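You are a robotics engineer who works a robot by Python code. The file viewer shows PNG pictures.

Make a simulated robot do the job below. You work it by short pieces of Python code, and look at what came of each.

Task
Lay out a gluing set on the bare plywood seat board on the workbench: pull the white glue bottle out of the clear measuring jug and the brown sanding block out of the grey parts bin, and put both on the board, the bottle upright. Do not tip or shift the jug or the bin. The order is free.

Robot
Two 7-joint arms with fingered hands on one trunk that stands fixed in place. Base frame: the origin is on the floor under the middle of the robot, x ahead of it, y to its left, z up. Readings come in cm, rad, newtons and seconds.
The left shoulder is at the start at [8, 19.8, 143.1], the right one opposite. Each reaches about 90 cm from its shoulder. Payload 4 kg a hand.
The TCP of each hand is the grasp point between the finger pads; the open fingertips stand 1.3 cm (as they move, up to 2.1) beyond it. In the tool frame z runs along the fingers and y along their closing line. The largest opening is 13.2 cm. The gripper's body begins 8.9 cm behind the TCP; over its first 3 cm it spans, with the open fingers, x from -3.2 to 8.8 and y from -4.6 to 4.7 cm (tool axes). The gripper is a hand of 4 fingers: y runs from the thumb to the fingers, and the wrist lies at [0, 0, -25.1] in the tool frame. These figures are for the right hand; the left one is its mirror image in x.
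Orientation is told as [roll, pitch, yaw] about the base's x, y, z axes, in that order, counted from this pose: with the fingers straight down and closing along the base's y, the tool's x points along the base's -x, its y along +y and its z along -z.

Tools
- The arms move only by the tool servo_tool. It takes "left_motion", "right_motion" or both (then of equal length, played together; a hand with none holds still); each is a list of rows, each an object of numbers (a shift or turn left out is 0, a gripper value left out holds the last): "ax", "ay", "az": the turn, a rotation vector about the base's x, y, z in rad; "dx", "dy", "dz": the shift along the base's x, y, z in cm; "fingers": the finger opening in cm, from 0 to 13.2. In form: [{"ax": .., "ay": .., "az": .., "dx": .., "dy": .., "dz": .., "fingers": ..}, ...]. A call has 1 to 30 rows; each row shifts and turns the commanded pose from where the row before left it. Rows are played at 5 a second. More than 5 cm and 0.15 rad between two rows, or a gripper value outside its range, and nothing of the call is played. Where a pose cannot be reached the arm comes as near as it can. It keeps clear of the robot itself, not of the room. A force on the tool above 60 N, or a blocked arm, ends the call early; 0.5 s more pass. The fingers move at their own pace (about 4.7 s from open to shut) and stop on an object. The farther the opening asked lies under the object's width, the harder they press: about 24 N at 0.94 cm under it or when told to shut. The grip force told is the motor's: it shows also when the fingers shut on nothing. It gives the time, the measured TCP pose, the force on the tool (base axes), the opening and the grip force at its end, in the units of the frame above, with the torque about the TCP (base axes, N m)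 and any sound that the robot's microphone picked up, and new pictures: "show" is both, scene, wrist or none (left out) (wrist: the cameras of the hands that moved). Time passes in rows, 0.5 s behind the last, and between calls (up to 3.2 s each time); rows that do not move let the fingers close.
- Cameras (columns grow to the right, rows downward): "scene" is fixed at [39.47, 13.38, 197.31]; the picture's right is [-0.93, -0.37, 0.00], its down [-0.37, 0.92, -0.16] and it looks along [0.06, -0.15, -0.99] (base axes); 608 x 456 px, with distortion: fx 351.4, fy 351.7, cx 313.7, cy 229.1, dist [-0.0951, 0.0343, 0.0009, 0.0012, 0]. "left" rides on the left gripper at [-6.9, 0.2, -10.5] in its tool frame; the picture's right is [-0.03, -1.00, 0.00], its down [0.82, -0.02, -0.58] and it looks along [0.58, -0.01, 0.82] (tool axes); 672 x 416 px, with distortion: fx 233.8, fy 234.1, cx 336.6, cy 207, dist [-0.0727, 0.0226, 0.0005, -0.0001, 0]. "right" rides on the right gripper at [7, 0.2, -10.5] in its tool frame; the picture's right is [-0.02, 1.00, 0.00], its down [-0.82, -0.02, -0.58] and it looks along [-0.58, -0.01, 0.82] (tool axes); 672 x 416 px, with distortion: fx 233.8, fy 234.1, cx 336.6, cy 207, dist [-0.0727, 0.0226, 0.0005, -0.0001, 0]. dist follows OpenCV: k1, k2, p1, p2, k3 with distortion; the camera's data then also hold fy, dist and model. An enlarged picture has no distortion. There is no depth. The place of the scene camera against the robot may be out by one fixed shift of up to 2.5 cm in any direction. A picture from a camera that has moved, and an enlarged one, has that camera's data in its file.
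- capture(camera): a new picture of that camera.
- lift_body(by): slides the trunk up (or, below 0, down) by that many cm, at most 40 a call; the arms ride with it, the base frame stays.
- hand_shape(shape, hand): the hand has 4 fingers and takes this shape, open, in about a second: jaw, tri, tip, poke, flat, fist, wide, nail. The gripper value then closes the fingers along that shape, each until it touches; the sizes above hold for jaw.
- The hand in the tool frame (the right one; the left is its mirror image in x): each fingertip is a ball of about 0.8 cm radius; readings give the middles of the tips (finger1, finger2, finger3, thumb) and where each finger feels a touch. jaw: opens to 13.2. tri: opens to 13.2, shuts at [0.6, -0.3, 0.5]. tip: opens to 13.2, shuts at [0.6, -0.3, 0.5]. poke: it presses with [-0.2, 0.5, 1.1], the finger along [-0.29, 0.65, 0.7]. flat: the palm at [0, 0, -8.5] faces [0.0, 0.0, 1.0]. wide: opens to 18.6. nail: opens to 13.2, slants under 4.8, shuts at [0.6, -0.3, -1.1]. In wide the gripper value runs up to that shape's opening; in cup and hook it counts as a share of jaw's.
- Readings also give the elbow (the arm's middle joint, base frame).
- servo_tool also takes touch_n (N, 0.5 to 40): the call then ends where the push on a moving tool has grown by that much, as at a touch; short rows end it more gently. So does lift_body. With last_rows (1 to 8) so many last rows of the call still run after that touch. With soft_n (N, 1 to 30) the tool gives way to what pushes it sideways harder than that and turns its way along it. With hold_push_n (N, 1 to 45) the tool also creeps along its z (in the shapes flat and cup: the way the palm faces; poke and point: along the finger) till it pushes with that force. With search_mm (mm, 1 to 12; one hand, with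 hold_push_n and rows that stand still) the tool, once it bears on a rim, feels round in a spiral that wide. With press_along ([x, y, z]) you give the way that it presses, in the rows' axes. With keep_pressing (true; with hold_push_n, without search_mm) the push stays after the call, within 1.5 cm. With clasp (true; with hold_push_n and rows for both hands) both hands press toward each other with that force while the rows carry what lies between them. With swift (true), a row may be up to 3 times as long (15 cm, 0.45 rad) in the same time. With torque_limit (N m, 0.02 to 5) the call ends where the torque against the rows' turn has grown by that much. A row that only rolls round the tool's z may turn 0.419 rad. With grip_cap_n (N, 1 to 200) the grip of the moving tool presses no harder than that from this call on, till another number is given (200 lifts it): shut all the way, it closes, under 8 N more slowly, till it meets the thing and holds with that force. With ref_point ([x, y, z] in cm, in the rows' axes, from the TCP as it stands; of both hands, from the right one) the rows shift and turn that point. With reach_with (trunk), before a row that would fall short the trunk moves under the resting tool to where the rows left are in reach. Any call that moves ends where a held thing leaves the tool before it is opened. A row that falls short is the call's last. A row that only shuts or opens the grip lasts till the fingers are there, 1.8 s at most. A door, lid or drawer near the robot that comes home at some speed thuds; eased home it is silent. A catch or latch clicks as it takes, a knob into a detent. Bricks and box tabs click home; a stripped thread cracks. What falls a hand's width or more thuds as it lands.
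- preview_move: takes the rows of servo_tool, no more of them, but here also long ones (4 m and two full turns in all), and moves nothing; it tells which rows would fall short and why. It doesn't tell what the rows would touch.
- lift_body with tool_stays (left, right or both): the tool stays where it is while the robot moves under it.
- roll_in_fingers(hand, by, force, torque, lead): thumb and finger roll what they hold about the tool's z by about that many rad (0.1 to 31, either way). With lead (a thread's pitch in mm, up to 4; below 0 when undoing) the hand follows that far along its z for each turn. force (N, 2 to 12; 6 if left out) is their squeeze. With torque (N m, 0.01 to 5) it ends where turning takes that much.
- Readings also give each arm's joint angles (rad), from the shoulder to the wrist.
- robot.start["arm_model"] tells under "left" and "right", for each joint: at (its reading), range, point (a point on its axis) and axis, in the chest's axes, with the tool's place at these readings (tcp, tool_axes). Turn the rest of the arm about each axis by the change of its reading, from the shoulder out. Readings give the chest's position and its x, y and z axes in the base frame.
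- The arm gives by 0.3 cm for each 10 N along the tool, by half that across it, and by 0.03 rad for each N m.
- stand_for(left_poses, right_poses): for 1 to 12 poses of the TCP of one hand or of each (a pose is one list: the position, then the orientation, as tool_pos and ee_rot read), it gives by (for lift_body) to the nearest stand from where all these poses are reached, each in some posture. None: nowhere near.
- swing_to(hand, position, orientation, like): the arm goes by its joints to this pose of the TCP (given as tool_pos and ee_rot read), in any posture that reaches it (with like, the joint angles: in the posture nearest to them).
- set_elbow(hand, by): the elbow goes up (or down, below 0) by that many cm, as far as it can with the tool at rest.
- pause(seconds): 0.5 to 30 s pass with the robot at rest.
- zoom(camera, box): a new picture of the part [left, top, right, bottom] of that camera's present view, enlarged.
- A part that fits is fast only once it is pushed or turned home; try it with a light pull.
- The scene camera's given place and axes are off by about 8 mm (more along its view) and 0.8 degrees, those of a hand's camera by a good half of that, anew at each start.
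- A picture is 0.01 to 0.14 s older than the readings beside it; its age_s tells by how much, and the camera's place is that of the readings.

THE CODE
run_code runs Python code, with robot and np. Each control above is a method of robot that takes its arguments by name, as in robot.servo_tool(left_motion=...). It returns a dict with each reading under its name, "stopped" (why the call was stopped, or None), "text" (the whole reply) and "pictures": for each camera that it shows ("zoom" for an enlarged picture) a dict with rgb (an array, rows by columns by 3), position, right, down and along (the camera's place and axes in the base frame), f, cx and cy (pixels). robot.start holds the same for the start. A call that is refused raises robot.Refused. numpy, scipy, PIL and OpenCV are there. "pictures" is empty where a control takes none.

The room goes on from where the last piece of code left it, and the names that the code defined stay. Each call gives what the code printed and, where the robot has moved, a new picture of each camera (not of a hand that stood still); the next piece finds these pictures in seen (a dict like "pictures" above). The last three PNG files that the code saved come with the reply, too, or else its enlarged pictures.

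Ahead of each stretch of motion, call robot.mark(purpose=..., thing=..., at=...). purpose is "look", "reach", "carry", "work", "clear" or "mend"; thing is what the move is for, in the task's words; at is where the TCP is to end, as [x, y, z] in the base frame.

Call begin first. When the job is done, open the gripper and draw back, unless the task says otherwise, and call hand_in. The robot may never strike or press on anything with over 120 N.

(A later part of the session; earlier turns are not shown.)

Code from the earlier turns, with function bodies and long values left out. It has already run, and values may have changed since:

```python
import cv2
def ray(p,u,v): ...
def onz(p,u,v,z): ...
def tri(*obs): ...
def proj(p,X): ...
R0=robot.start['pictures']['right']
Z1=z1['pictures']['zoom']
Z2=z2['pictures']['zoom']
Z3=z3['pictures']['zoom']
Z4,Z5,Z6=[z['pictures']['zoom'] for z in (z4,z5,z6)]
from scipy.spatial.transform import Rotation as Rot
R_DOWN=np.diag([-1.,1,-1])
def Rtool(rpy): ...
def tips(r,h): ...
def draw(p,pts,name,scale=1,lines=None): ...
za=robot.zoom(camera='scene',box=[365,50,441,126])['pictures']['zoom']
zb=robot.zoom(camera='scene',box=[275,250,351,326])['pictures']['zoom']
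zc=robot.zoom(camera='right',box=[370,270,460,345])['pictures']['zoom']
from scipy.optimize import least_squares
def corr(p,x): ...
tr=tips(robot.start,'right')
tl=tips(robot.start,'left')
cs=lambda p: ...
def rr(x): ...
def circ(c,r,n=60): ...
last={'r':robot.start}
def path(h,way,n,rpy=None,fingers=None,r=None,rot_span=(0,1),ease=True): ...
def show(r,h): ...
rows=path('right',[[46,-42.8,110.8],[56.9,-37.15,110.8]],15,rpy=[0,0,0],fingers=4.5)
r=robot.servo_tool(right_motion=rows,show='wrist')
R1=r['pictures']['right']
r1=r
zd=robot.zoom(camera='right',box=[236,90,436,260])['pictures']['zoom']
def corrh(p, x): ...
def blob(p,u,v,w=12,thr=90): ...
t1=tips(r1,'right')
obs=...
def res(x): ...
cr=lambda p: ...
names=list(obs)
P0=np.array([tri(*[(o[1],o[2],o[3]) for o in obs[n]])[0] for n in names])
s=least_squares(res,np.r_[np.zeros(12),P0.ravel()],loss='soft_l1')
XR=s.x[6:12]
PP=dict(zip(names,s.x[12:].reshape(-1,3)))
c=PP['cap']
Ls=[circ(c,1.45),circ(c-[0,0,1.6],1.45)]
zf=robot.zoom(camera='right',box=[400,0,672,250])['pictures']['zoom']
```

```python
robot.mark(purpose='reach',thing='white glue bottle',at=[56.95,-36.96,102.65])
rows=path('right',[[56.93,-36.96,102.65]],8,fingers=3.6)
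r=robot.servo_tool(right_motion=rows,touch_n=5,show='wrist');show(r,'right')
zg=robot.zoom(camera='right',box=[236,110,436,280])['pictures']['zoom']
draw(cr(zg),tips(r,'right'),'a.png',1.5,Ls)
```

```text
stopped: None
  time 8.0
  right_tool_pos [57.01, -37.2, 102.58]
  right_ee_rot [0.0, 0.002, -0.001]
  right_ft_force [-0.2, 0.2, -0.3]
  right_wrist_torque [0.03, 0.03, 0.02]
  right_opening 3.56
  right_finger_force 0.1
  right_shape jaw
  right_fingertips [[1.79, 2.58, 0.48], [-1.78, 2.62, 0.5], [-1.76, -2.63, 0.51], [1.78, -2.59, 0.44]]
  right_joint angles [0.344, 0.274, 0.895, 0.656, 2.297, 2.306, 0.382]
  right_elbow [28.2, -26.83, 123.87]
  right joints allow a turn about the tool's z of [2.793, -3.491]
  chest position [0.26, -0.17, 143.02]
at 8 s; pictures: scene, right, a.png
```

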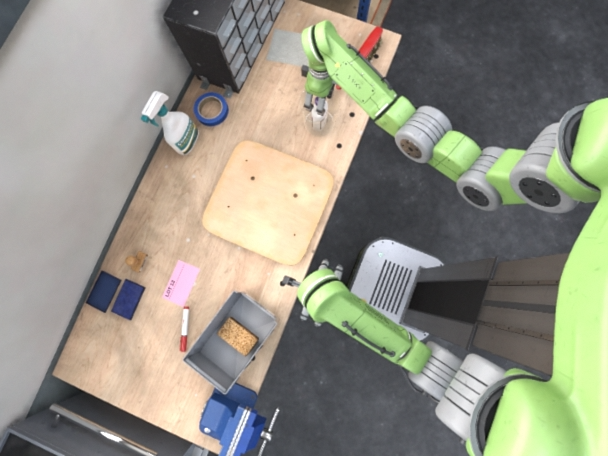

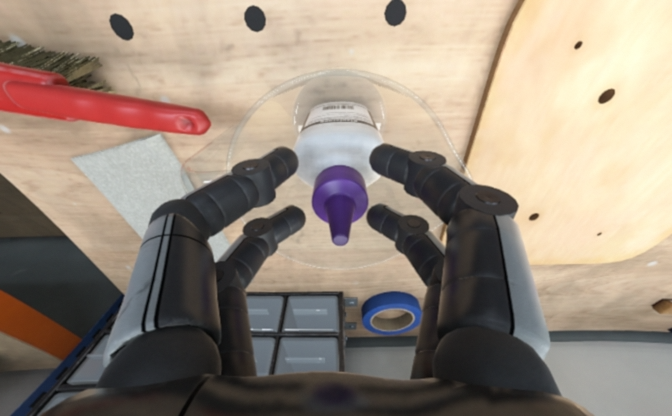

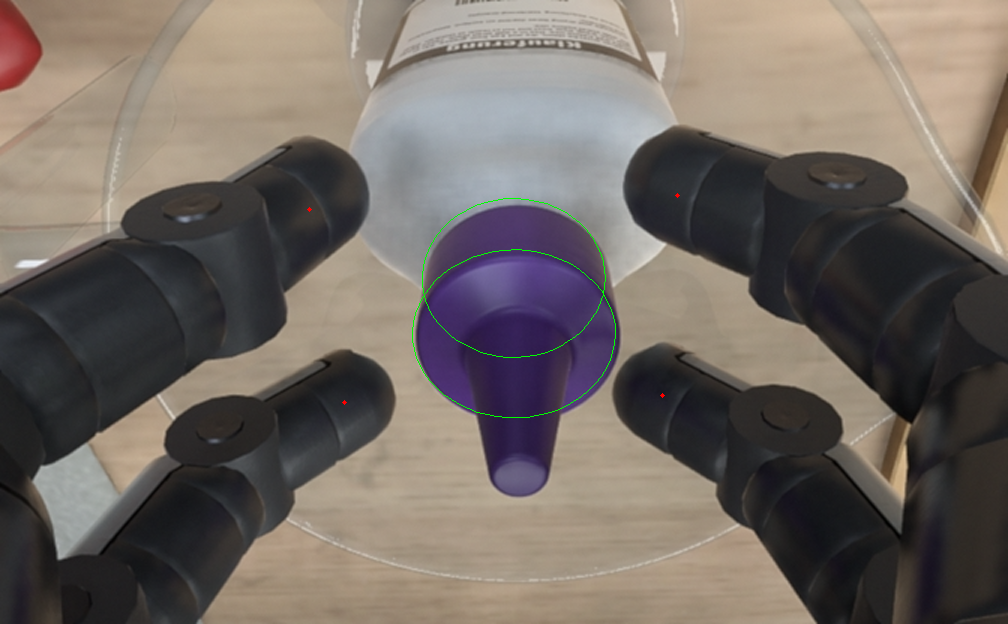

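```python
robot.mark(purpose='reach',thing='white glue bottle',at=[57.0,-36.95,102.6])
r=robot.servo_tool(right_motion=[dict(dy=0.25,dz=0.03,fingers=0),dict(fingers=0),{},{},{},{}],grip_cap_n=18,show='wrist');show(r,'right');print(r['text'])
zh=robot.zoom(camera='right',box=[236,110,436,280])['pictures']['zoom']
draw(cr(zh),tips(r,'right'),'a.png',1.5,Ls)
```

```text
stopped: None
  time 9.7
  right_tool_pos [56.97, -37.05, 102.45]
  right_ee_rot [0.0, 0.002, -0.001]
  right_ft_force [0.0, 0.6, 0.2]
  right_mean force [0.0, -0.17, 0.11]
  right_wrist_torque [-0.04, -0.02, -0.04]
  right_opening 0.0
  right_finger_force 12.7
  right_shape jaw
  right_fingertips [[1.76, 0.73, 0.62], [-1.84, 1.0, 0.46], [-1.78, -1.03, 0.5], [1.93, -0.59, 0.46]]
  right_touch [[1.52, 0.4, 0.67], [-1.29, 0.78, 0.5], [-1.31, -0.79, 0.51], [1.5, -0.29, 0.51]]
  right_joint angles [0.339, 0.265, 0.901, 0.661, 2.295, 2.309, 0.386]
  right_elbow [28.03, -26.61, 123.5]
  right joints allow a turn about the tool's z of [2.793, -3.491]
  chest position [0.23, -0.17, 143.02]
time: 9.7
left_tool_pos: [36.36, 13.7, 107.9]
left_ee_rot: [0.005, 0.002, -0.001]
left_ft_force: [0.9, -0.4, 0.2]
left_mean force: [-0.05, 0.15, -0.09]
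left_wrist_torque: [0.0, 0.0, 0.0]
left_opening: 13.19
left_finger_force: 0.0
left_shape: jaw
left_fingertips: [[-1.79, 7.44, 0.51], [1.8, 7.36, 0.52], [1.76, -7.32, 0.47], [-1.88, -7.44, 0.54]]
left_joint angles: [-0.208, -0.925, 1.607, 1.367, 1.883, 2.82, -2.62]
left_elbow: [7.92, 19.57, 122.31]
right_tool_pos: [56.97, -37.05, 102.45]
right_ee_rot: [0.0, 0.002, -0.001]
right_ft_force: [0.0, 0.6, 0.2]
right_mean force: [0.0, -0.17, 0.11]
right_wrist_torque: [-0.04, -0.02, -0.04]
right_opening: 0.0
right_finger_force: 12.7
right_shape: jaw
right_fingertips: [[1.76, 0.73, 0.62], [-1.84, 1.0, 0.46], [-1.78, -1.03, 0.5], [1.93, -0.59, 0.46]]
right_touch: [[1.52, 0.4, 0.67], [-1.29, 0.78, 0.5], [-1.31, -0.79, 0.51], [1.5, -0.29, 0.51]]
right_joint angles: [0.339, 0.265, 0.901, 0.661, 2.295, 2.309, 0.386]
right_elbow: [28.03, -26.61, 123.5]
right joints allow a turn about the tool's z of: [2.793, -3.491]
trunk travel left (down, up): [-84.0, 0.0]
chest position: [0.23, -0.17, 143.02]
chest axes: [[1.0, 0.0, -0.0018], [0.0, 1.0, 0.0006], [0.0018, -0.0006, 1.0]]
at 10 s; pictures: scene, right, a.png
```

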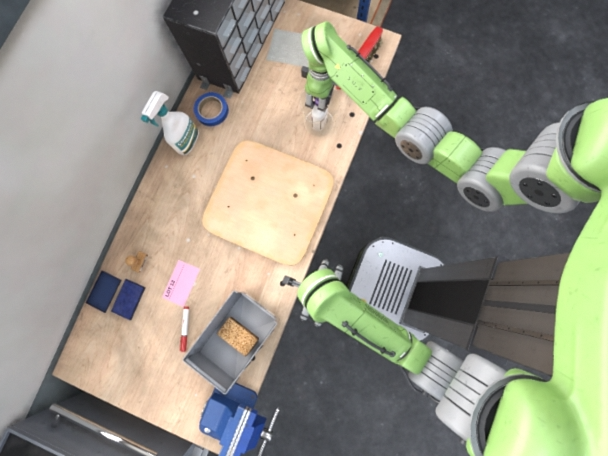

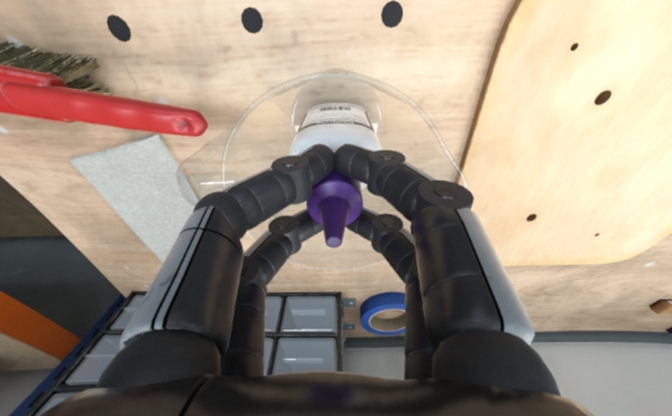

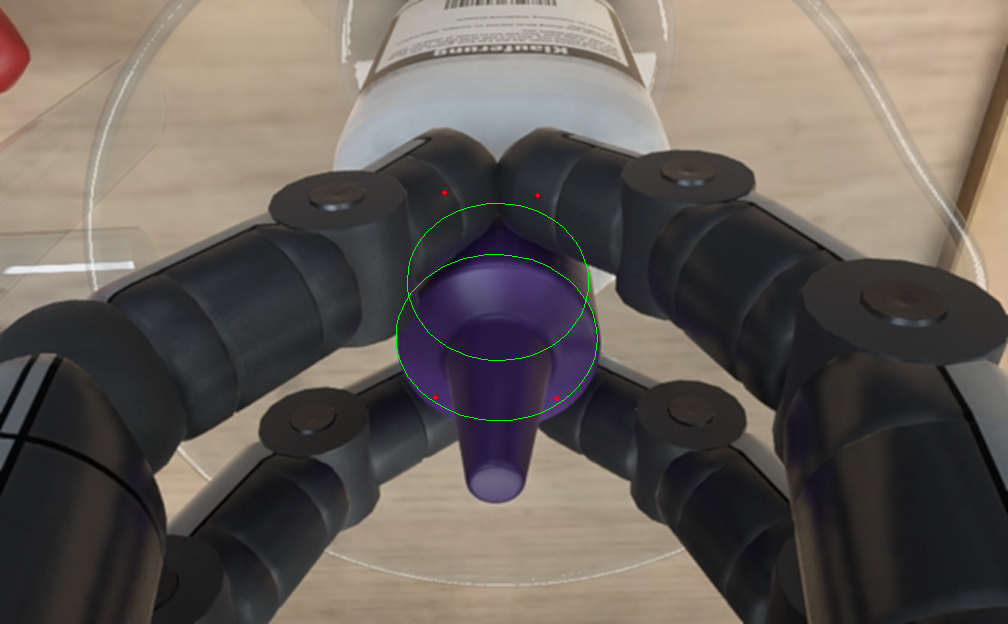

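```python
ZG=r['right_tool_pos'][2]
robot.mark(purpose='carry',thing='white glue bottle',at=[57.0,-37.0,105.0])
r=robot.servo_tool(right_motion=[dict(dz=.4),dict(dz=.7),dict(dz=.8),dict(dz=.6),{},{}],show='wrist');show(r,'right')
zi=robot.zoom(camera='right',box=[236,90,436,260])['pictures']['zoom']
dd=np.array(r['right_tool_pos'])-[56.97,-37.05,102.45]
draw(cr(zi),tips(r,'right'),'a.png',1.5,[L+dd for L in Ls])
```

```text
stopped: None
  time 11.1
  right_tool_pos [57.01, -36.84, 105.14]
  right_ee_rot [0.0, 0.0, -0.001]
  right_ft_force [-0.4, 0.0, -2.1]
  right_mean force [0.05, -0.01, -2.56]
  right_wrist_torque [0.01, -0.02, 0.01]
  right_opening 0.0
  right_finger_force 18.2
  right_shape jaw
  right_fingertips [[1.75, 0.61, 0.47], [-1.73, 0.39, 0.26], [-1.82, -0.68, 0.42], [2.02, -0.45, 0.37]]
  right_touch [[1.64, 0.23, 0.54], [-1.55, 0.04, 0.42], [-1.53, -0.41, 0.44], None]
  right_joint angles [0.337, 0.265, 0.969, 0.637, 2.241, 2.388, 0.332]
  right_elbow [28.38, -27.03, 124.8]
  right joints allow a turn about the tool's z of [2.967, -3.491]
  chest position [0.29, -0.19, 143.02]
at 11 s; pictures: scene, right, a.png
```

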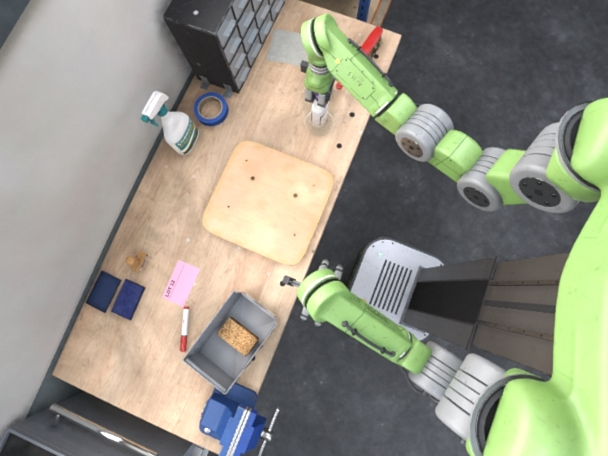

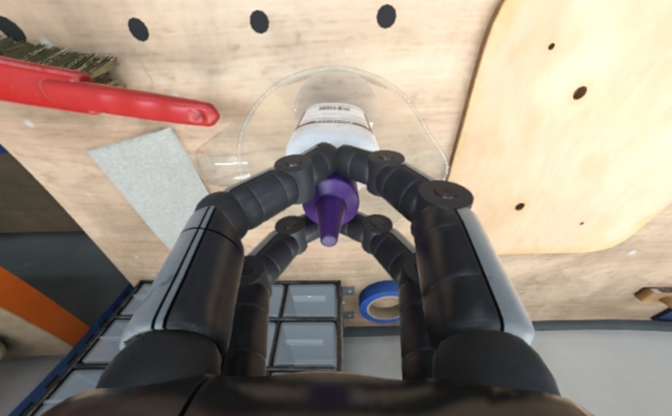

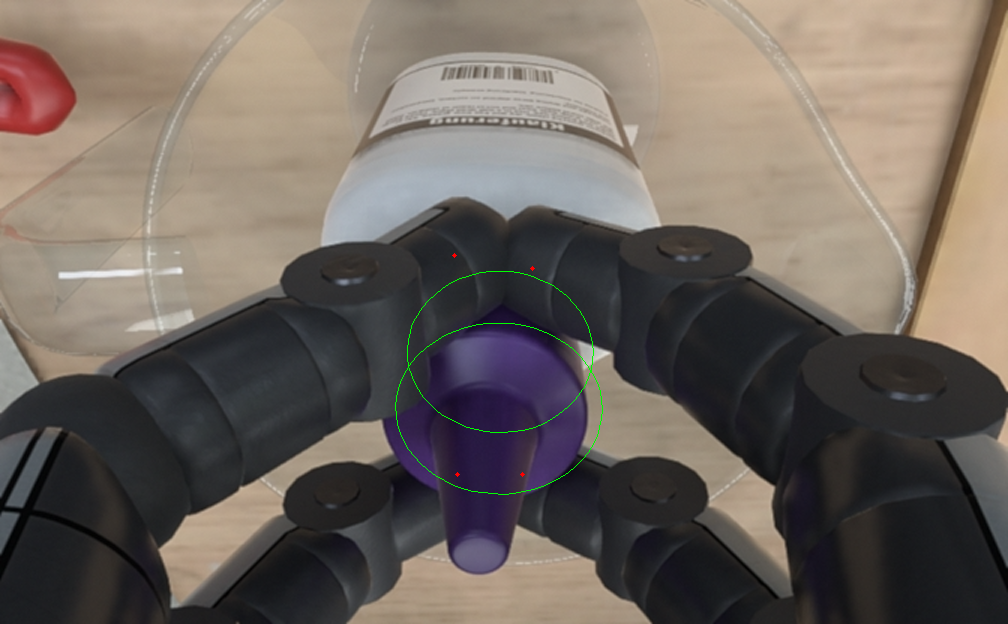

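```python
r=robot.pause(seconds=2);show(r,'right')
zj=robot.zoom(camera='right',box=[236,90,436,260])['pictures']['zoom']
def shift(a,b,box):
    A=cv2.cvtColor(a['rgb'],cv2.COLOR_RGB2GRAY)[box[1]:box[3],box[0]:box[2]].astype(np.float32)
    B=cv2.cvtColor(b['rgb'],cv2.COLOR_RGB2GRAY)[box[1]:box[3],box[0]:box[2]].astype(np.float32)
    W=np.eye(2,3,dtype=np.float32)
    return cv2.findTransformECC(A,B,W,cv2.MOTION_TRANSLATION)[1][:,2]
print('nozzle',shift(zi,zj,[296,345,342,390]),'cap',shift(zi,zj,[285,220,375,300]),'label',shift(zi,zj,[280,35,390,90]))
draw(cr(zj),tips(r,'right'),'a.png',1.5,[L+dd for L in Ls])
ze=robot.zoom(camera='scene',box=[280,70,360,140])['pictures']['zoom'];draw(ze,None,'b.png',1.5)
```

```text
stopped: None
  time 13.1
  right_tool_pos [57.01, -36.85, 105.14]
  right_ee_rot [0.0, 0.0, -0.001]
  right_ft_force [0.2, 0.1, -3.8]
  right_mean force [0.0, 0.12, -2.79]
  right_wrist_torque [0.01, -0.03, 0.0]
  right_opening 0.0
  right_finger_force 18.3
  right_shape jaw
  right_fingertips [[1.75, 0.61, 0.47], [-1.73, 0.39, 0.26], [-1.82, -0.68, 0.42], [2.02, -0.45, 0.37]]
  right_touch [[1.56, 0.32, 0.51], [-1.61, 0.15, 0.47], [-1.51, -0.4, 0.39], None]
  right_joint angles [0.337, 0.265, 0.969, 0.637, 2.241, 2.388, 0.332]
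  right_elbow [28.29, -26.84, 124.65]
  chest position [0.29, -0.19, 143.02]
nozzle [-0.46682855 -0.13841453] cap [-0.07042197 -0.04184256] label [0.49645334 0.16992535]
at 13 s; pictures: scene, a.png, b.png
```

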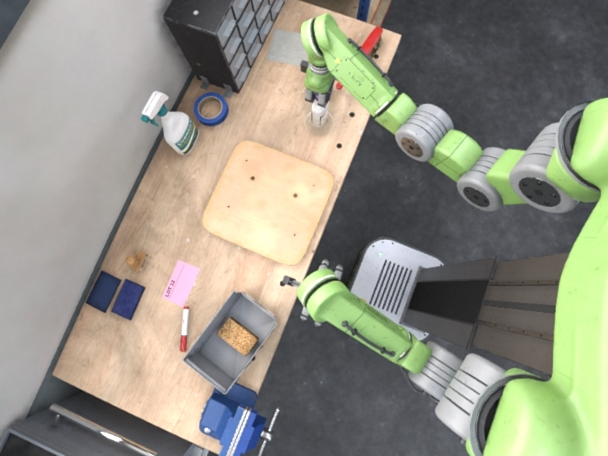

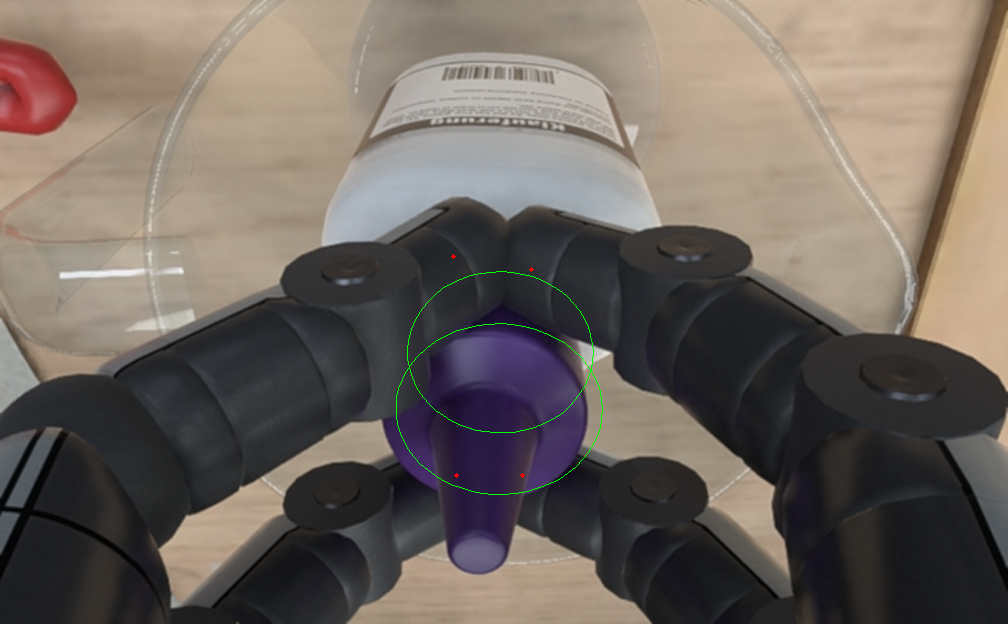

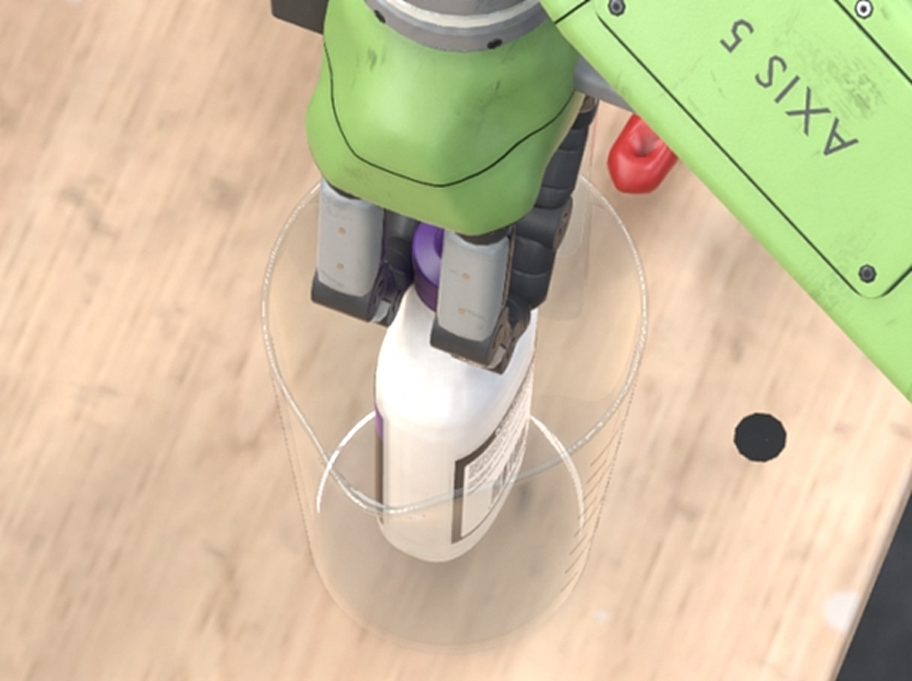

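```python
robot.mark(purpose='carry',thing='white glue bottle',at=[61.8,-13.0,103.3])
rows=path('right',[[57.0,-36.85,115.5],[57.5,-34.3,119.3],[59.4,-25,120.0],[61.2,-16,116.8],[61.8,-13,110],[61.8,-13,104.8]],30,rpy=[0,0,0])
print(np.round(np.array(r['right_tool_pos'])+np.cumsum([[q['dx'],q['dy'],q['dz']] for q in rows],0),1).tolist())
pv=robot.preview_move(right_motion=rows)['text'];print(pv)
if pv.startswith('every row'):
    r=robot.servo_tool(right_motion=rows,show='wrist');show(r,'right')
    zk=robot.zoom(camera='right',box=[236,90,436,260])['pictures']['zoom']
    zl=robot.zoom(camera='scene',box=[220,110,330,220])['pictures']['zoom']
    print('nozzle',shift(zj,zk,[296,345,342,390]),'label',shift(zj,zk,[280,35,390,90]))
```

```text
[[57.0, -36.8, 105.9], [57.0, -36.8, 106.8], [57.0, -36.8, 107.9], [57.0, -36.8, 109.1], [57.0, -36.8, 110.4], [57.0, -36.8, 111.9], [57.0, -36.8, 113.4], [57.0, -36.8, 114.9], [57.0, -36.6, 116.6], [57.3, -35.5, 118.5], [57.5, -34.1, 119.3], [57.9, -32.4, 119.6], [58.3, -30.4, 119.8], [58.7, -28.2, 119.9], [59.2, -26.0, 120.0], [59.6, -24.0, 119.9], [60.0, -21.9, 119.6], [60.4, -19.8, 118.9], [60.8, -17.9, 118.1], [61.1, -16.4, 117.1], [61.3, -15.4, 116.1], [61.5, -14.4, 114.6], [61.7, -13.6, 112.9], [61.8, -13.1, 111.2], [61.8, -13.0, 109.8], [61.8, -13.0, 108.5], [61.8, -13.0, 107.3], [61.8, -13.0, 106.3], [61.8, -13.0, 105.5], [61.8, -13.0, 104.8]]
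every row is in reach
right fingertips at the last pose, as now bent (base frame): [[59.9, -12.4, 104.3], [63.5, -12.6, 104.5], [63.5, -13.7, 104.4], [59.7, -13.4, 104.4]]
stopped: None
  time 19.6
  right_tool_pos [61.65, -12.8, 104.81]
  right_ee_rot [-0.001, 0.0, -0.001]
  right_ft_force [0.4, 0.3, 0.0]
  right_wrist_torque [0.01, -0.03, 0.01]
  right_opening 0.42
  right_finger_force 3.0
  right_shape jaw
  right_fingertips [[1.75, 0.56, 0.43], [-1.82, 0.73, 0.41], [-1.82, -0.68, 0.42], [1.81, -0.78, 0.44]]
  right_joint angles [-0.127, 0.401, 0.819, 0.628, 2.271, 2.344, 0.826]
  right_elbow [31.44, -17.14, 125.19]
  right joints allow a turn about the tool's z of [2.443, -4.014]
  chest position [0.39, 0.09, 142.99]
Traceback (most recent call last):
  File "code13", line 10, in <module>
    print('nozzle',shift(zj,zk,[296,345,342,390]),'label',shift(zj,zk,[280,35,390,90]))
                                                          ~~~~~^^^^^^^^^^^^^^^^^^^^^^^
  File "code12", line 8, in shift
    return cv2.findTransformECC(A,B,W,cv2.MOTION_TRANSLATION)[1][:,2]
           ~~~~~~~~~~~~~~~~~~~~^^^^^^^^^^^^^^^^^^^^^^^^^^^^^^
cv2.error: OpenCV(4.12.0) /io/opencv/modules/video/src/ecc.cpp:589: error: (-7:Iterations do not converge) The algorithm stopped before its convergence. The correlation is going to be minimized. Images may be uncorrelated or non-overlapped in function 'findTransformECC'
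at 20 s; pictures: scene, right, 034_zoom.png, 035_zoom.png
```

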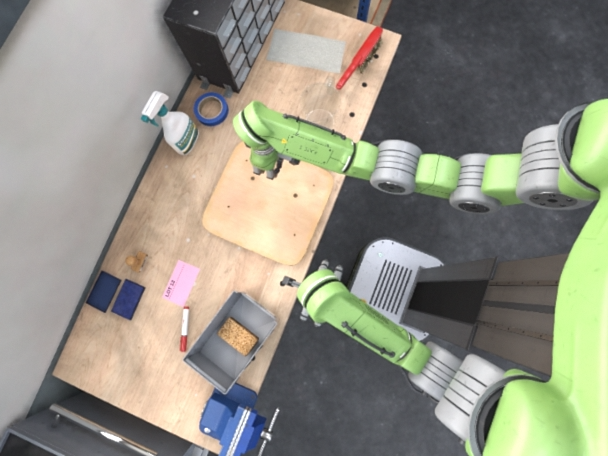

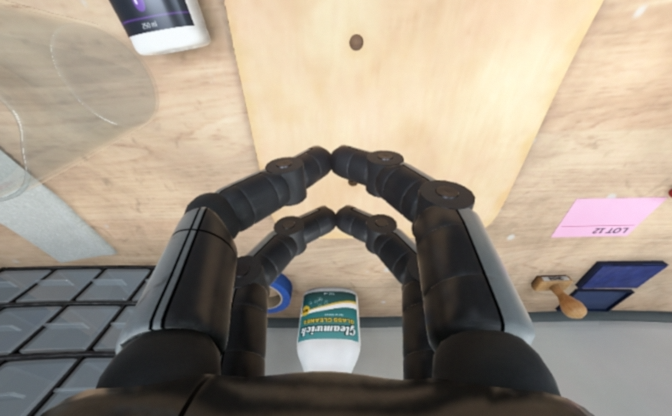

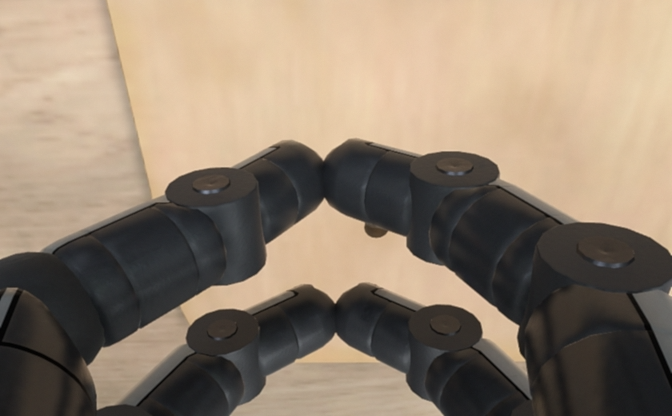

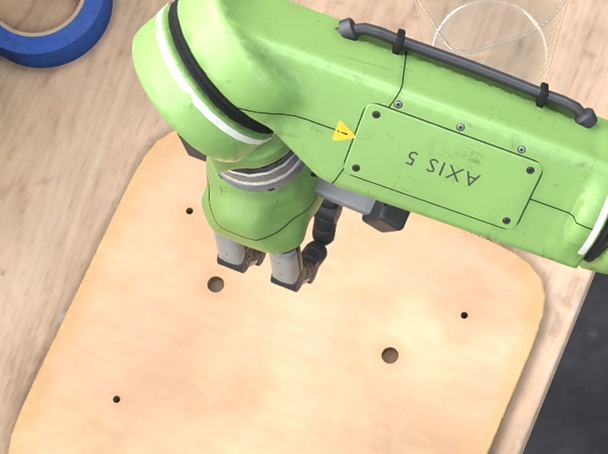

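```python
print(r['text'])
R2=seen['right'];r2=r
zm=robot.zoom(camera='right',box=[0,0,260,200])['pictures']['zoom']
zn=robot.zoom(camera='scene',box=[280,65,370,155])['pictures']['zoom']
zo=robot.capture(camera='left')['pictures']['left']
for uv in [(131,40),(137,54),(210,44),(200,0),(110,0)]: print(uv,onz(cr(R2),*uv,90).round(1))
for uv in [(447,452),(607,52)]: print('edge',onz(cs(Z1),*uv,87.9).round(1))
J=[circ([56.9,-36.9,102.2],6.05),circ([56.9,-36.9,87.9],5.0)]
draw(cr(zm),None,'a.png',1.5,J[1:]);draw(cs(zn),None,'b.png',1.5,J);draw(zo,None,'c.png',1.5)
```

```text
time: 19.6
left_tool_pos: [36.42, 13.87, 107.94]
left_ee_rot: [0.003, 0.002, -0.001]
left_ft_force: [-0.3, 0.4, -0.5]
left_wrist_torque: [0.0, -0.01, -0.03]
left_opening: 13.19
left_finger_force: 0.0
left_shape: jaw
left_fingertips: [[-1.79, 7.44, 0.51], [1.8, 7.36, 0.52], [1.76, -7.32, 0.47], [-1.88, -7.44, 0.54]]
left_joint angles: [-0.208, -0.929, 1.613, 1.367, 1.883, 2.82, -2.62]
left_elbow: [7.92, 19.57, 122.31]
right_tool_pos: [61.65, -12.8, 104.81]
right_ee_rot: [-0.001, 0.0, -0.001]
right_ft_force: [0.4, 0.3, 0.0]
right_wrist_torque: [0.01, -0.03, 0.01]
right_opening: 0.42
right_finger_force: 3.0
right_shape: jaw
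right_fingertips: [[1.75, 0.56, 0.43], [-1.82, 0.73, 0.41], [-1.82, -0.68, 0.42], [1.81, -0.78, 0.44]]
right_joint angles: [-0.127, 0.401, 0.819, 0.628, 2.271, 2.344, 0.826]
right_elbow: [31.44, -17.14, 125.19]
right joints allow a turn about the tool's z of: [2.443, -4.014]
trunk travel left (down, up): [-84.0, 0.0]
chest position: [0.39, 0.09, 142.99]
chest axes: [[1.0, 0.0, -0.0021], [0.0, 1.0, -0.0001], [0.0021, 0.0001, 1.0]]
heard: thud
(131, 40) [ 53.3 -31.3  90. ]
(137, 54) [ 54.4 -31.3  90. ]
(210, 44) [ 54.1 -24.1  90. ]
(200, 0) [ 51. -24.  90.]
(110, 0) [ 50.7 -31.5  90. ]
edge [ 42.2 -30.9  87.9]
edge [ 42.1 -62.2  87.9]
at 20 s; pictures: a.png, b.png, c.png
```

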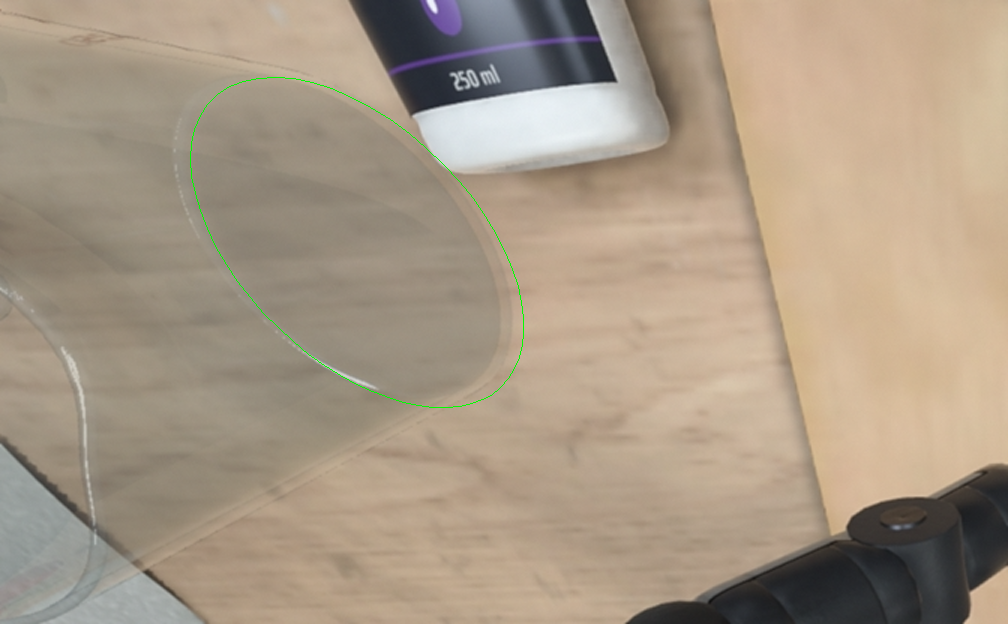

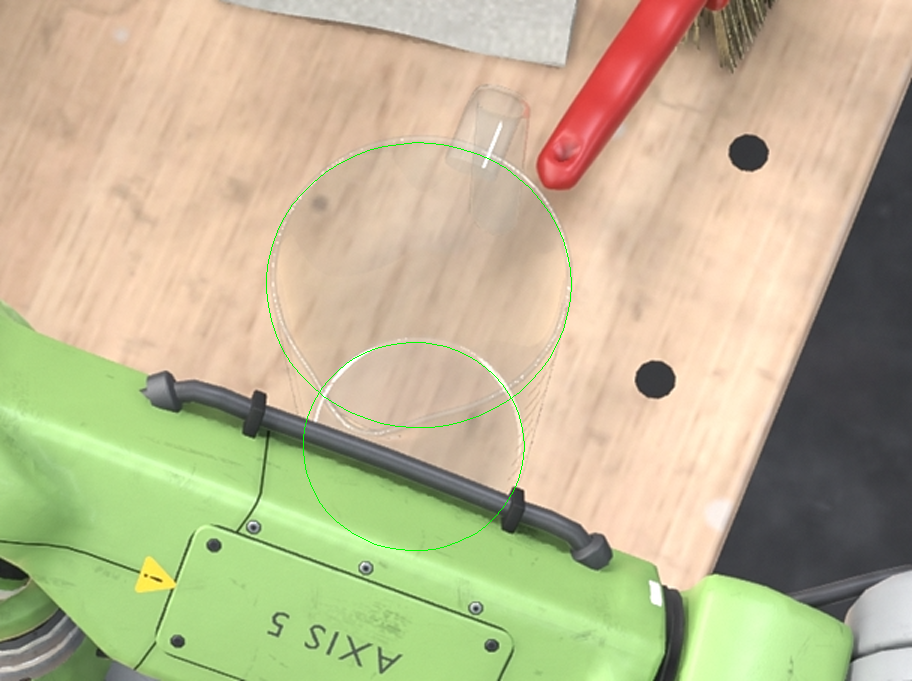

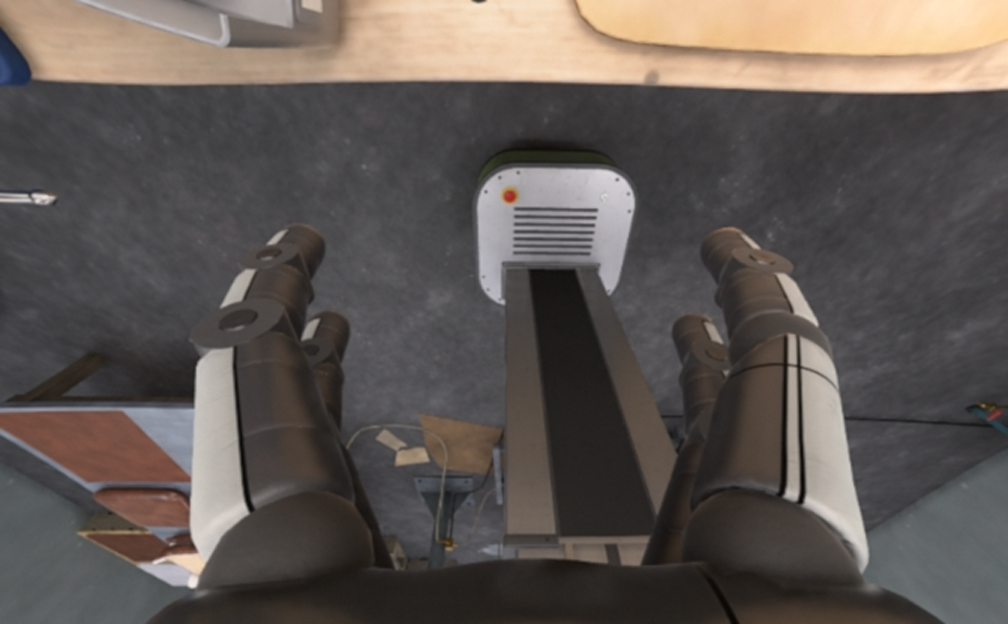

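```python
from scipy.spatial.transform import Slerp, RotationSpline
AM=robot.start['arm_model']
def fk(h,q,rr=None):
    rr=rr or last['r'];m=AM[h];Rm=np.eye(3);t=np.zeros(3);pts=[]
    for i in range(7):
        p=np.array(m['point'][i]);a=np.array(m['axis'][i]);pts.append(Rm@p+t)
        Ri=Rot.from_rotvec(a/np.linalg.norm(a)*(q[i]-m['at'][i])).as_matrix()
        t=t+Rm@(p-Ri@p);Rm=Rm@Ri
    C=np.array(rr['chest axes']).T;c=np.array(rr['chest position'])
    return C@(Rm@np.array(m['tcp'])+t)+c, C@Rm@np.array(m['tool_axes']).T, np.array(pts)@C.T+c
print(fk('right',r['right_joint angles'])[0])
def rows_of(P,Rs,fingers=None):
    out=[]
    for i in range(1,len(P)):
        d=np.array(P[i])-P[i-1];w=(Rs[i]*Rs[i-1].inv()).as_rotvec()
        row=dict(zip(('dx','dy','dz','ax','ay','az'),[round(float(v),5) for v in np.r_[d,w]]))
        if fingers is not None: row['fingers']=fingers
        out.append(row)
    return out
def iktrack(h,P,Rs,q0):
    q=np.array(q0,float);out=[]
    for p,Rr in zip(P,Rs):
        qp=q.copy()
        def f(x):
            t,Rm,_=fk(h,x);return np.r_[t-p,30*Rot.from_matrix(Rm@(Rr.as_matrix()@R_DOWN).T).as_rotvec(),0.1*(x-qp)]
        q=least_squares(f,q).x;out.append(q)
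    return np.array(out)
a=np.radians(20)
Rg=Rot.from_euler('y',-a);print('tool z',Rg.apply([0,0,-1]))
for az in (45,30,0,-20):
    Rp=Rot.from_euler('z',np.radians(az-180))*Rot.from_euler('y',np.pi/2)*Rg
    P=[np.array(r['right_tool_pos']),np.array([45,-27.6,97]),np.array([47.2,-27.6,90.5]),np.array([44,-25,106.])]
    Rs=[Rot.from_euler('xyz',r['right_ee_rot']),Rg,Rg,Rg]
    sl=Slerp([0,1],Rot.concatenate([Rg,Rp]))
    for t in np.linspace(0,1,9)[1:]:
        P.append(P[3]+t*(np.array([58,-13,104])-P[3]));Rs.append(sl(t))
    P.append(np.array([60,-13,96]));Rs.append(Rp)
    print(az,'angle',(Rp*Rg.inv()).magnitude(),robot.preview_move(right_motion=rows_of(P,Rs))['text'])
    print(iktrack('right',P,Rs,r['right_joint angles'])[[2,3,5,7,9,11,12]].round(2))
```

```text
[ 61.66563401 -12.75275275 104.85352357]
tool z [ 0.34202014  0.         -0.93969262]
45 angle 2.5935642459694805 right hand would fall short: row 8, 9, 10, 11, 12 (row 8: joint 5 at its end (1 is at the shoulder); short by 2.2 cm and 0.297 rad; another posture of the arm reaches the last pose; with reach_with the robot looks for a place from which the rows are in reach)
right fingertips at the last pose, as now bent (base frame): [[61.2, -12.9, 97.5], [60.4, -13.9, 94.1], [59.4, -12.9, 94.1], [60.2, -11.9, 97.5]]
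[[ 0.26 -0.41  0.65  1.51  2.71  1.7   0.8 ]
 [ 0.2  -0.68  1.13  1.68  2.41  2.25  0.6 ]
 [ 0.29 -0.4   1.06  1.44  2.55  2.49  0.99]
 [ 0.36 -0.21  0.84  1.37  2.98  2.35  1.64]
 [ 0.38 -0.21  0.72  1.34  3.48  1.93  2.37]
 [ 0.3  -0.31  0.66  1.35  3.88  1.37  3.05]
 [ 0.28 -0.14  0.48  1.11  4.03  1.24  2.86]]
30 angle 2.7734925708571114 right hand would fall short: row 7, 8, 9, 10, 11, 12 (row 7: joint 5 at its end (1 is at the shoulder); short by 1.2 cm and 0.175 rad; another posture of the arm reaches the last pose; with reach_with the robot looks for a place from which the rows are in reach)
right fingertips at the last pose, as now bent (base frame): [[61.2, -13.2, 97.5], [60.2, -13.9, 94.1], [59.5, -12.7, 94.1], [60.6, -12.0, 97.5]]
[[ 0.26 -0.41  0.65  1.51  2.71  1.7   0.8 ]
 [ 0.2  -0.68  1.13  1.68  2.41  2.25  0.6 ]
 [ 0.31 -0.43  1.01  1.52  2.64  2.4   1.1 ]
 [ 0.38 -0.31  0.82  1.49  3.12  2.15  1.84]
 [ 0.36 -0.37  0.71  1.5   3.57  1.64  2.6 ]
 [ 0.18 -0.47  0.66  1.51  3.83  0.98  3.42]
 [ 0.16 -0.29  0.47  1.3   4.07  0.83  3.19]]
0 angle 3.141592653589793 right hand would fall short: row 6, 7, 8, 9, 10, 11, 12 (row 6: joint 5 at its end (1 is at the shoulder); short by 1.0 cm and 0.157 rad; another posture of the arm reaches the last pose; with reach_with the robot looks for a place from which the rows are in reach)
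right fingertips at the last pose, as now bent (base frame): [[61.1, -13.8, 97.5], [59.9, -13.9, 94.1], [59.9, -12.5, 94.1], [61.1, -12.4, 97.5]]
[[ 0.26 -0.41  0.65  1.51  2.71  1.7   0.8 ]
 [ 0.2  -0.68  1.13  1.68  2.41  2.25  0.6 ]
 [ 0.34 -0.51  0.93  1.68  2.83  2.16  1.3 ]
 [ 0.36 -0.52  0.75  1.73  3.32  1.67  2.17]
 [ 0.16 -0.6   0.63  1.75  3.52  0.95  3.18]
 [-0.25 -0.45  0.45  1.73  2.53  0.66  5.01]
 [-0.23 -0.28  0.27  1.52  2.39  0.42  5.3 ]]
-20 angle 2.8953957368108614 every row is in reach
right fingertips at the last pose, as now bent (base frame): [[60.8, -14.1, 97.5], [59.6, -13.8, 94.1], [60.1, -12.4, 94.1], [61.3, -12.8, 97.5]]
[[ 0.26 -0.41  0.65  1.51  2.71  1.7   0.8 ]
 [ 0.2  -0.68  1.13  1.68  2.41  2.25  0.6 ]
 [-0.17 -0.63  1.21  1.46  2.03  2.13  0.29]
 [-0.41 -0.57  1.17  1.28  1.8   1.9   0.02]
 [-0.53 -0.57  1.1   1.18  1.71  1.54 -0.25]
 [-0.49 -0.63  1.08  1.13  1.75  1.05 -0.59]
 [-0.46 -0.4   0.84  0.95  1.63  0.93 -0.32]]
at 20 s; pictures: scene
```

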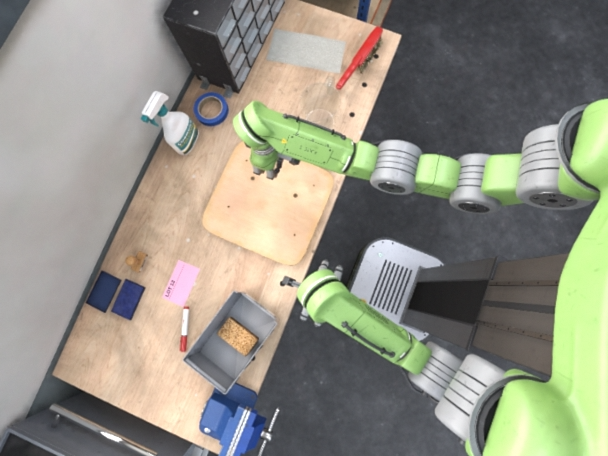

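```python
zb1=robot.zoom(camera='scene',box=[200,300,276,376])['pictures']['zoom']
zb2=robot.zoom(camera='scene',box=[180,285,285,400])['pictures']['zoom']
draw(zb1,None,'a.png',2);draw(zb2,None,'b.png',2)
for uv in [(293,137),(243,201),(347,281),(397,217)]: print('block',onz(cs(Z2),*uv,91.2).round(1))
for uv in [(308,41),(112,299),(269,427),(464,157)]: print('bin rim',onz(cs(Z2),*uv,100).round(1))
print(tri((cs(Z2),464,157),(Z6,290,70)))
```

```text
block [58.5 31.1 91.2]
block [60.2 37.2 91.2]
block [49.9 39.8 91.2]
block [48.1 33.7 91.2]
bin rim [ 58.6  22.7 100. ]
bin rim [ 64.5  45.  100. ]
bin rim [ 50.2  48.9 100. ]
bin rim [ 44.4  26.1 100. ]
(array([44.18, 26.18, 99.67]), [0.27, 0.27])
at 20 s; pictures: a.png, b.png
```

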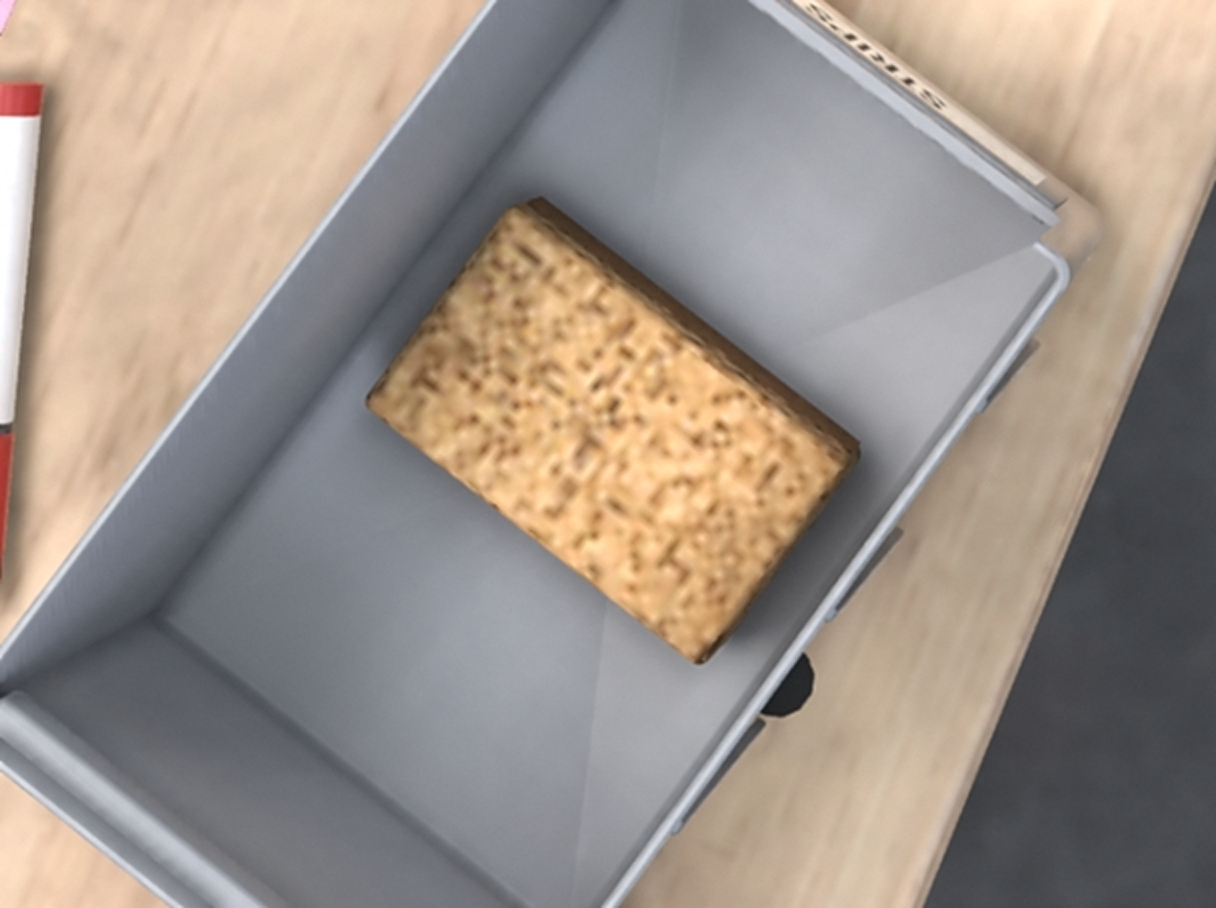

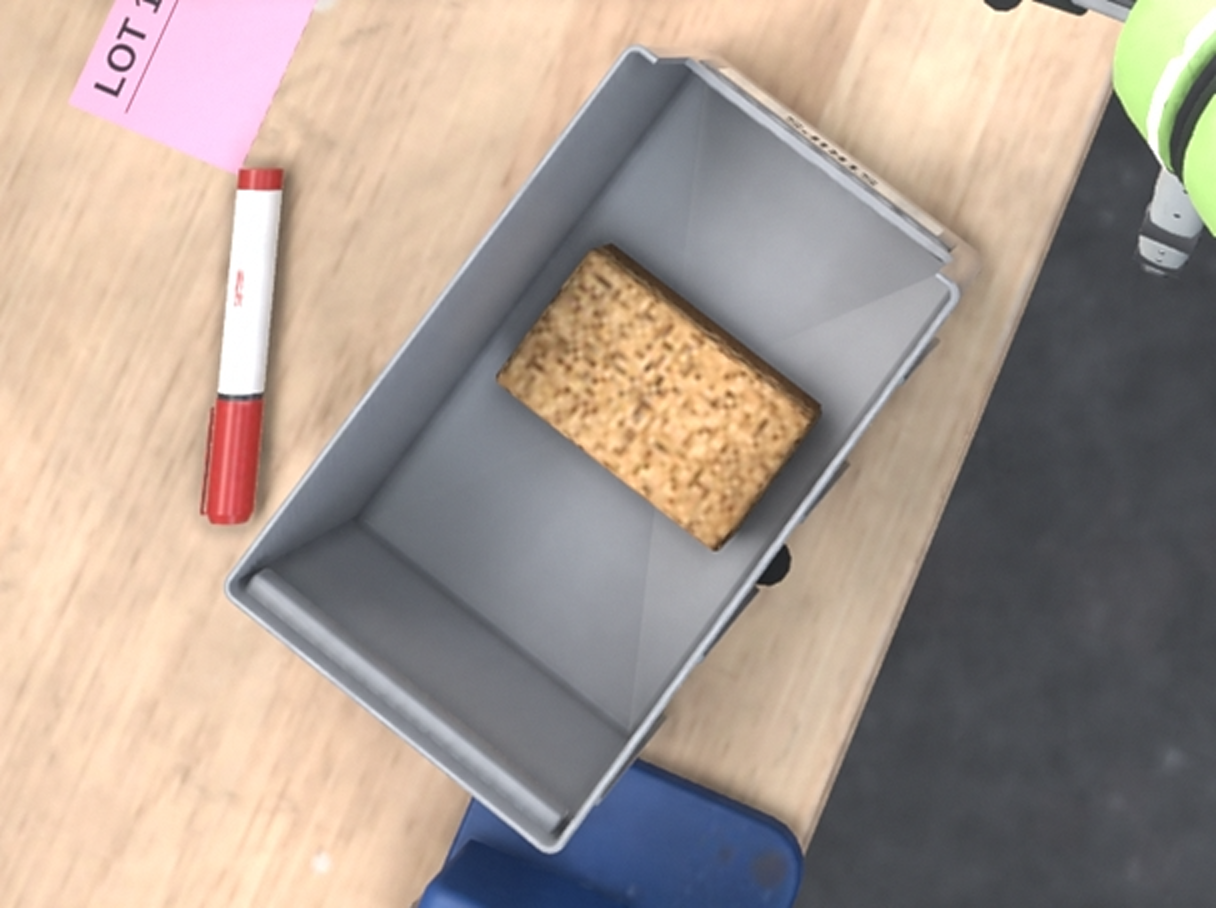

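```python
robot.mark(purpose='mend',thing='white glue bottle',at=[47.5,-27.7,90.5])
rows=path('right',[[52,-18,103.5],[46.5,-25.5,100.5],[45.5,-27.7,97.5]],16,rpy=[0,-a,0],fingers=9.4)
pv=robot.preview_move(right_motion=rows)['text'];print(pv)
if pv.startswith('every row'):
    r=robot.servo_tool(right_motion=rows,show='wrist');show(r,'right');r3=r;R3=r['pictures']['right']
    zp=robot.zoom(camera='right',box=[216,0,456,230])['pictures']['zoom']
    zq=robot.zoom(camera='scene',box=[300,105,400,195])['pictures']['zoom']
    draw(zp,None,'a.png',1.5);draw(cs(zq),tips(r,'right'),'b.png',1.5)
```

```text
every row is in reach
right fingertips at the last pose, as now bent (base frame): [[44.0, -27.3, 96.5], [47.4, -27.2, 97.7], [47.4, -28.6, 97.7], [44.0, -28.7, 96.5]]
stopped: None
  time 23.3
  right_tool_pos [45.48, -27.82, 97.53]
  right_ee_rot [0.005, -0.344, 0.003]
  right_ft_force [-0.2, -0.2, 0.1]
  right_wrist_torque [-0.02, -0.02, 0.03]
  right_opening 9.44
  right_finger_force 0.0
  right_shape jaw
  right_fingertips [[1.74, 5.4, 0.52], [-1.74, 5.56, 0.48], [-1.8, -5.49, 0.49], [1.86, -5.48, 0.53]]
  right_joint angles [0.279, -0.607, 0.983, 1.518, 2.63, 1.901, 0.693]
  right_elbow [7.9, -19.72, 114.98]
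  right joints allow a turn about the tool's z of [2.269, -1.92]
  chest position [0.17, 0.06, 143.1]
at 23 s; pictures: scene, right, a.png, b.png
```

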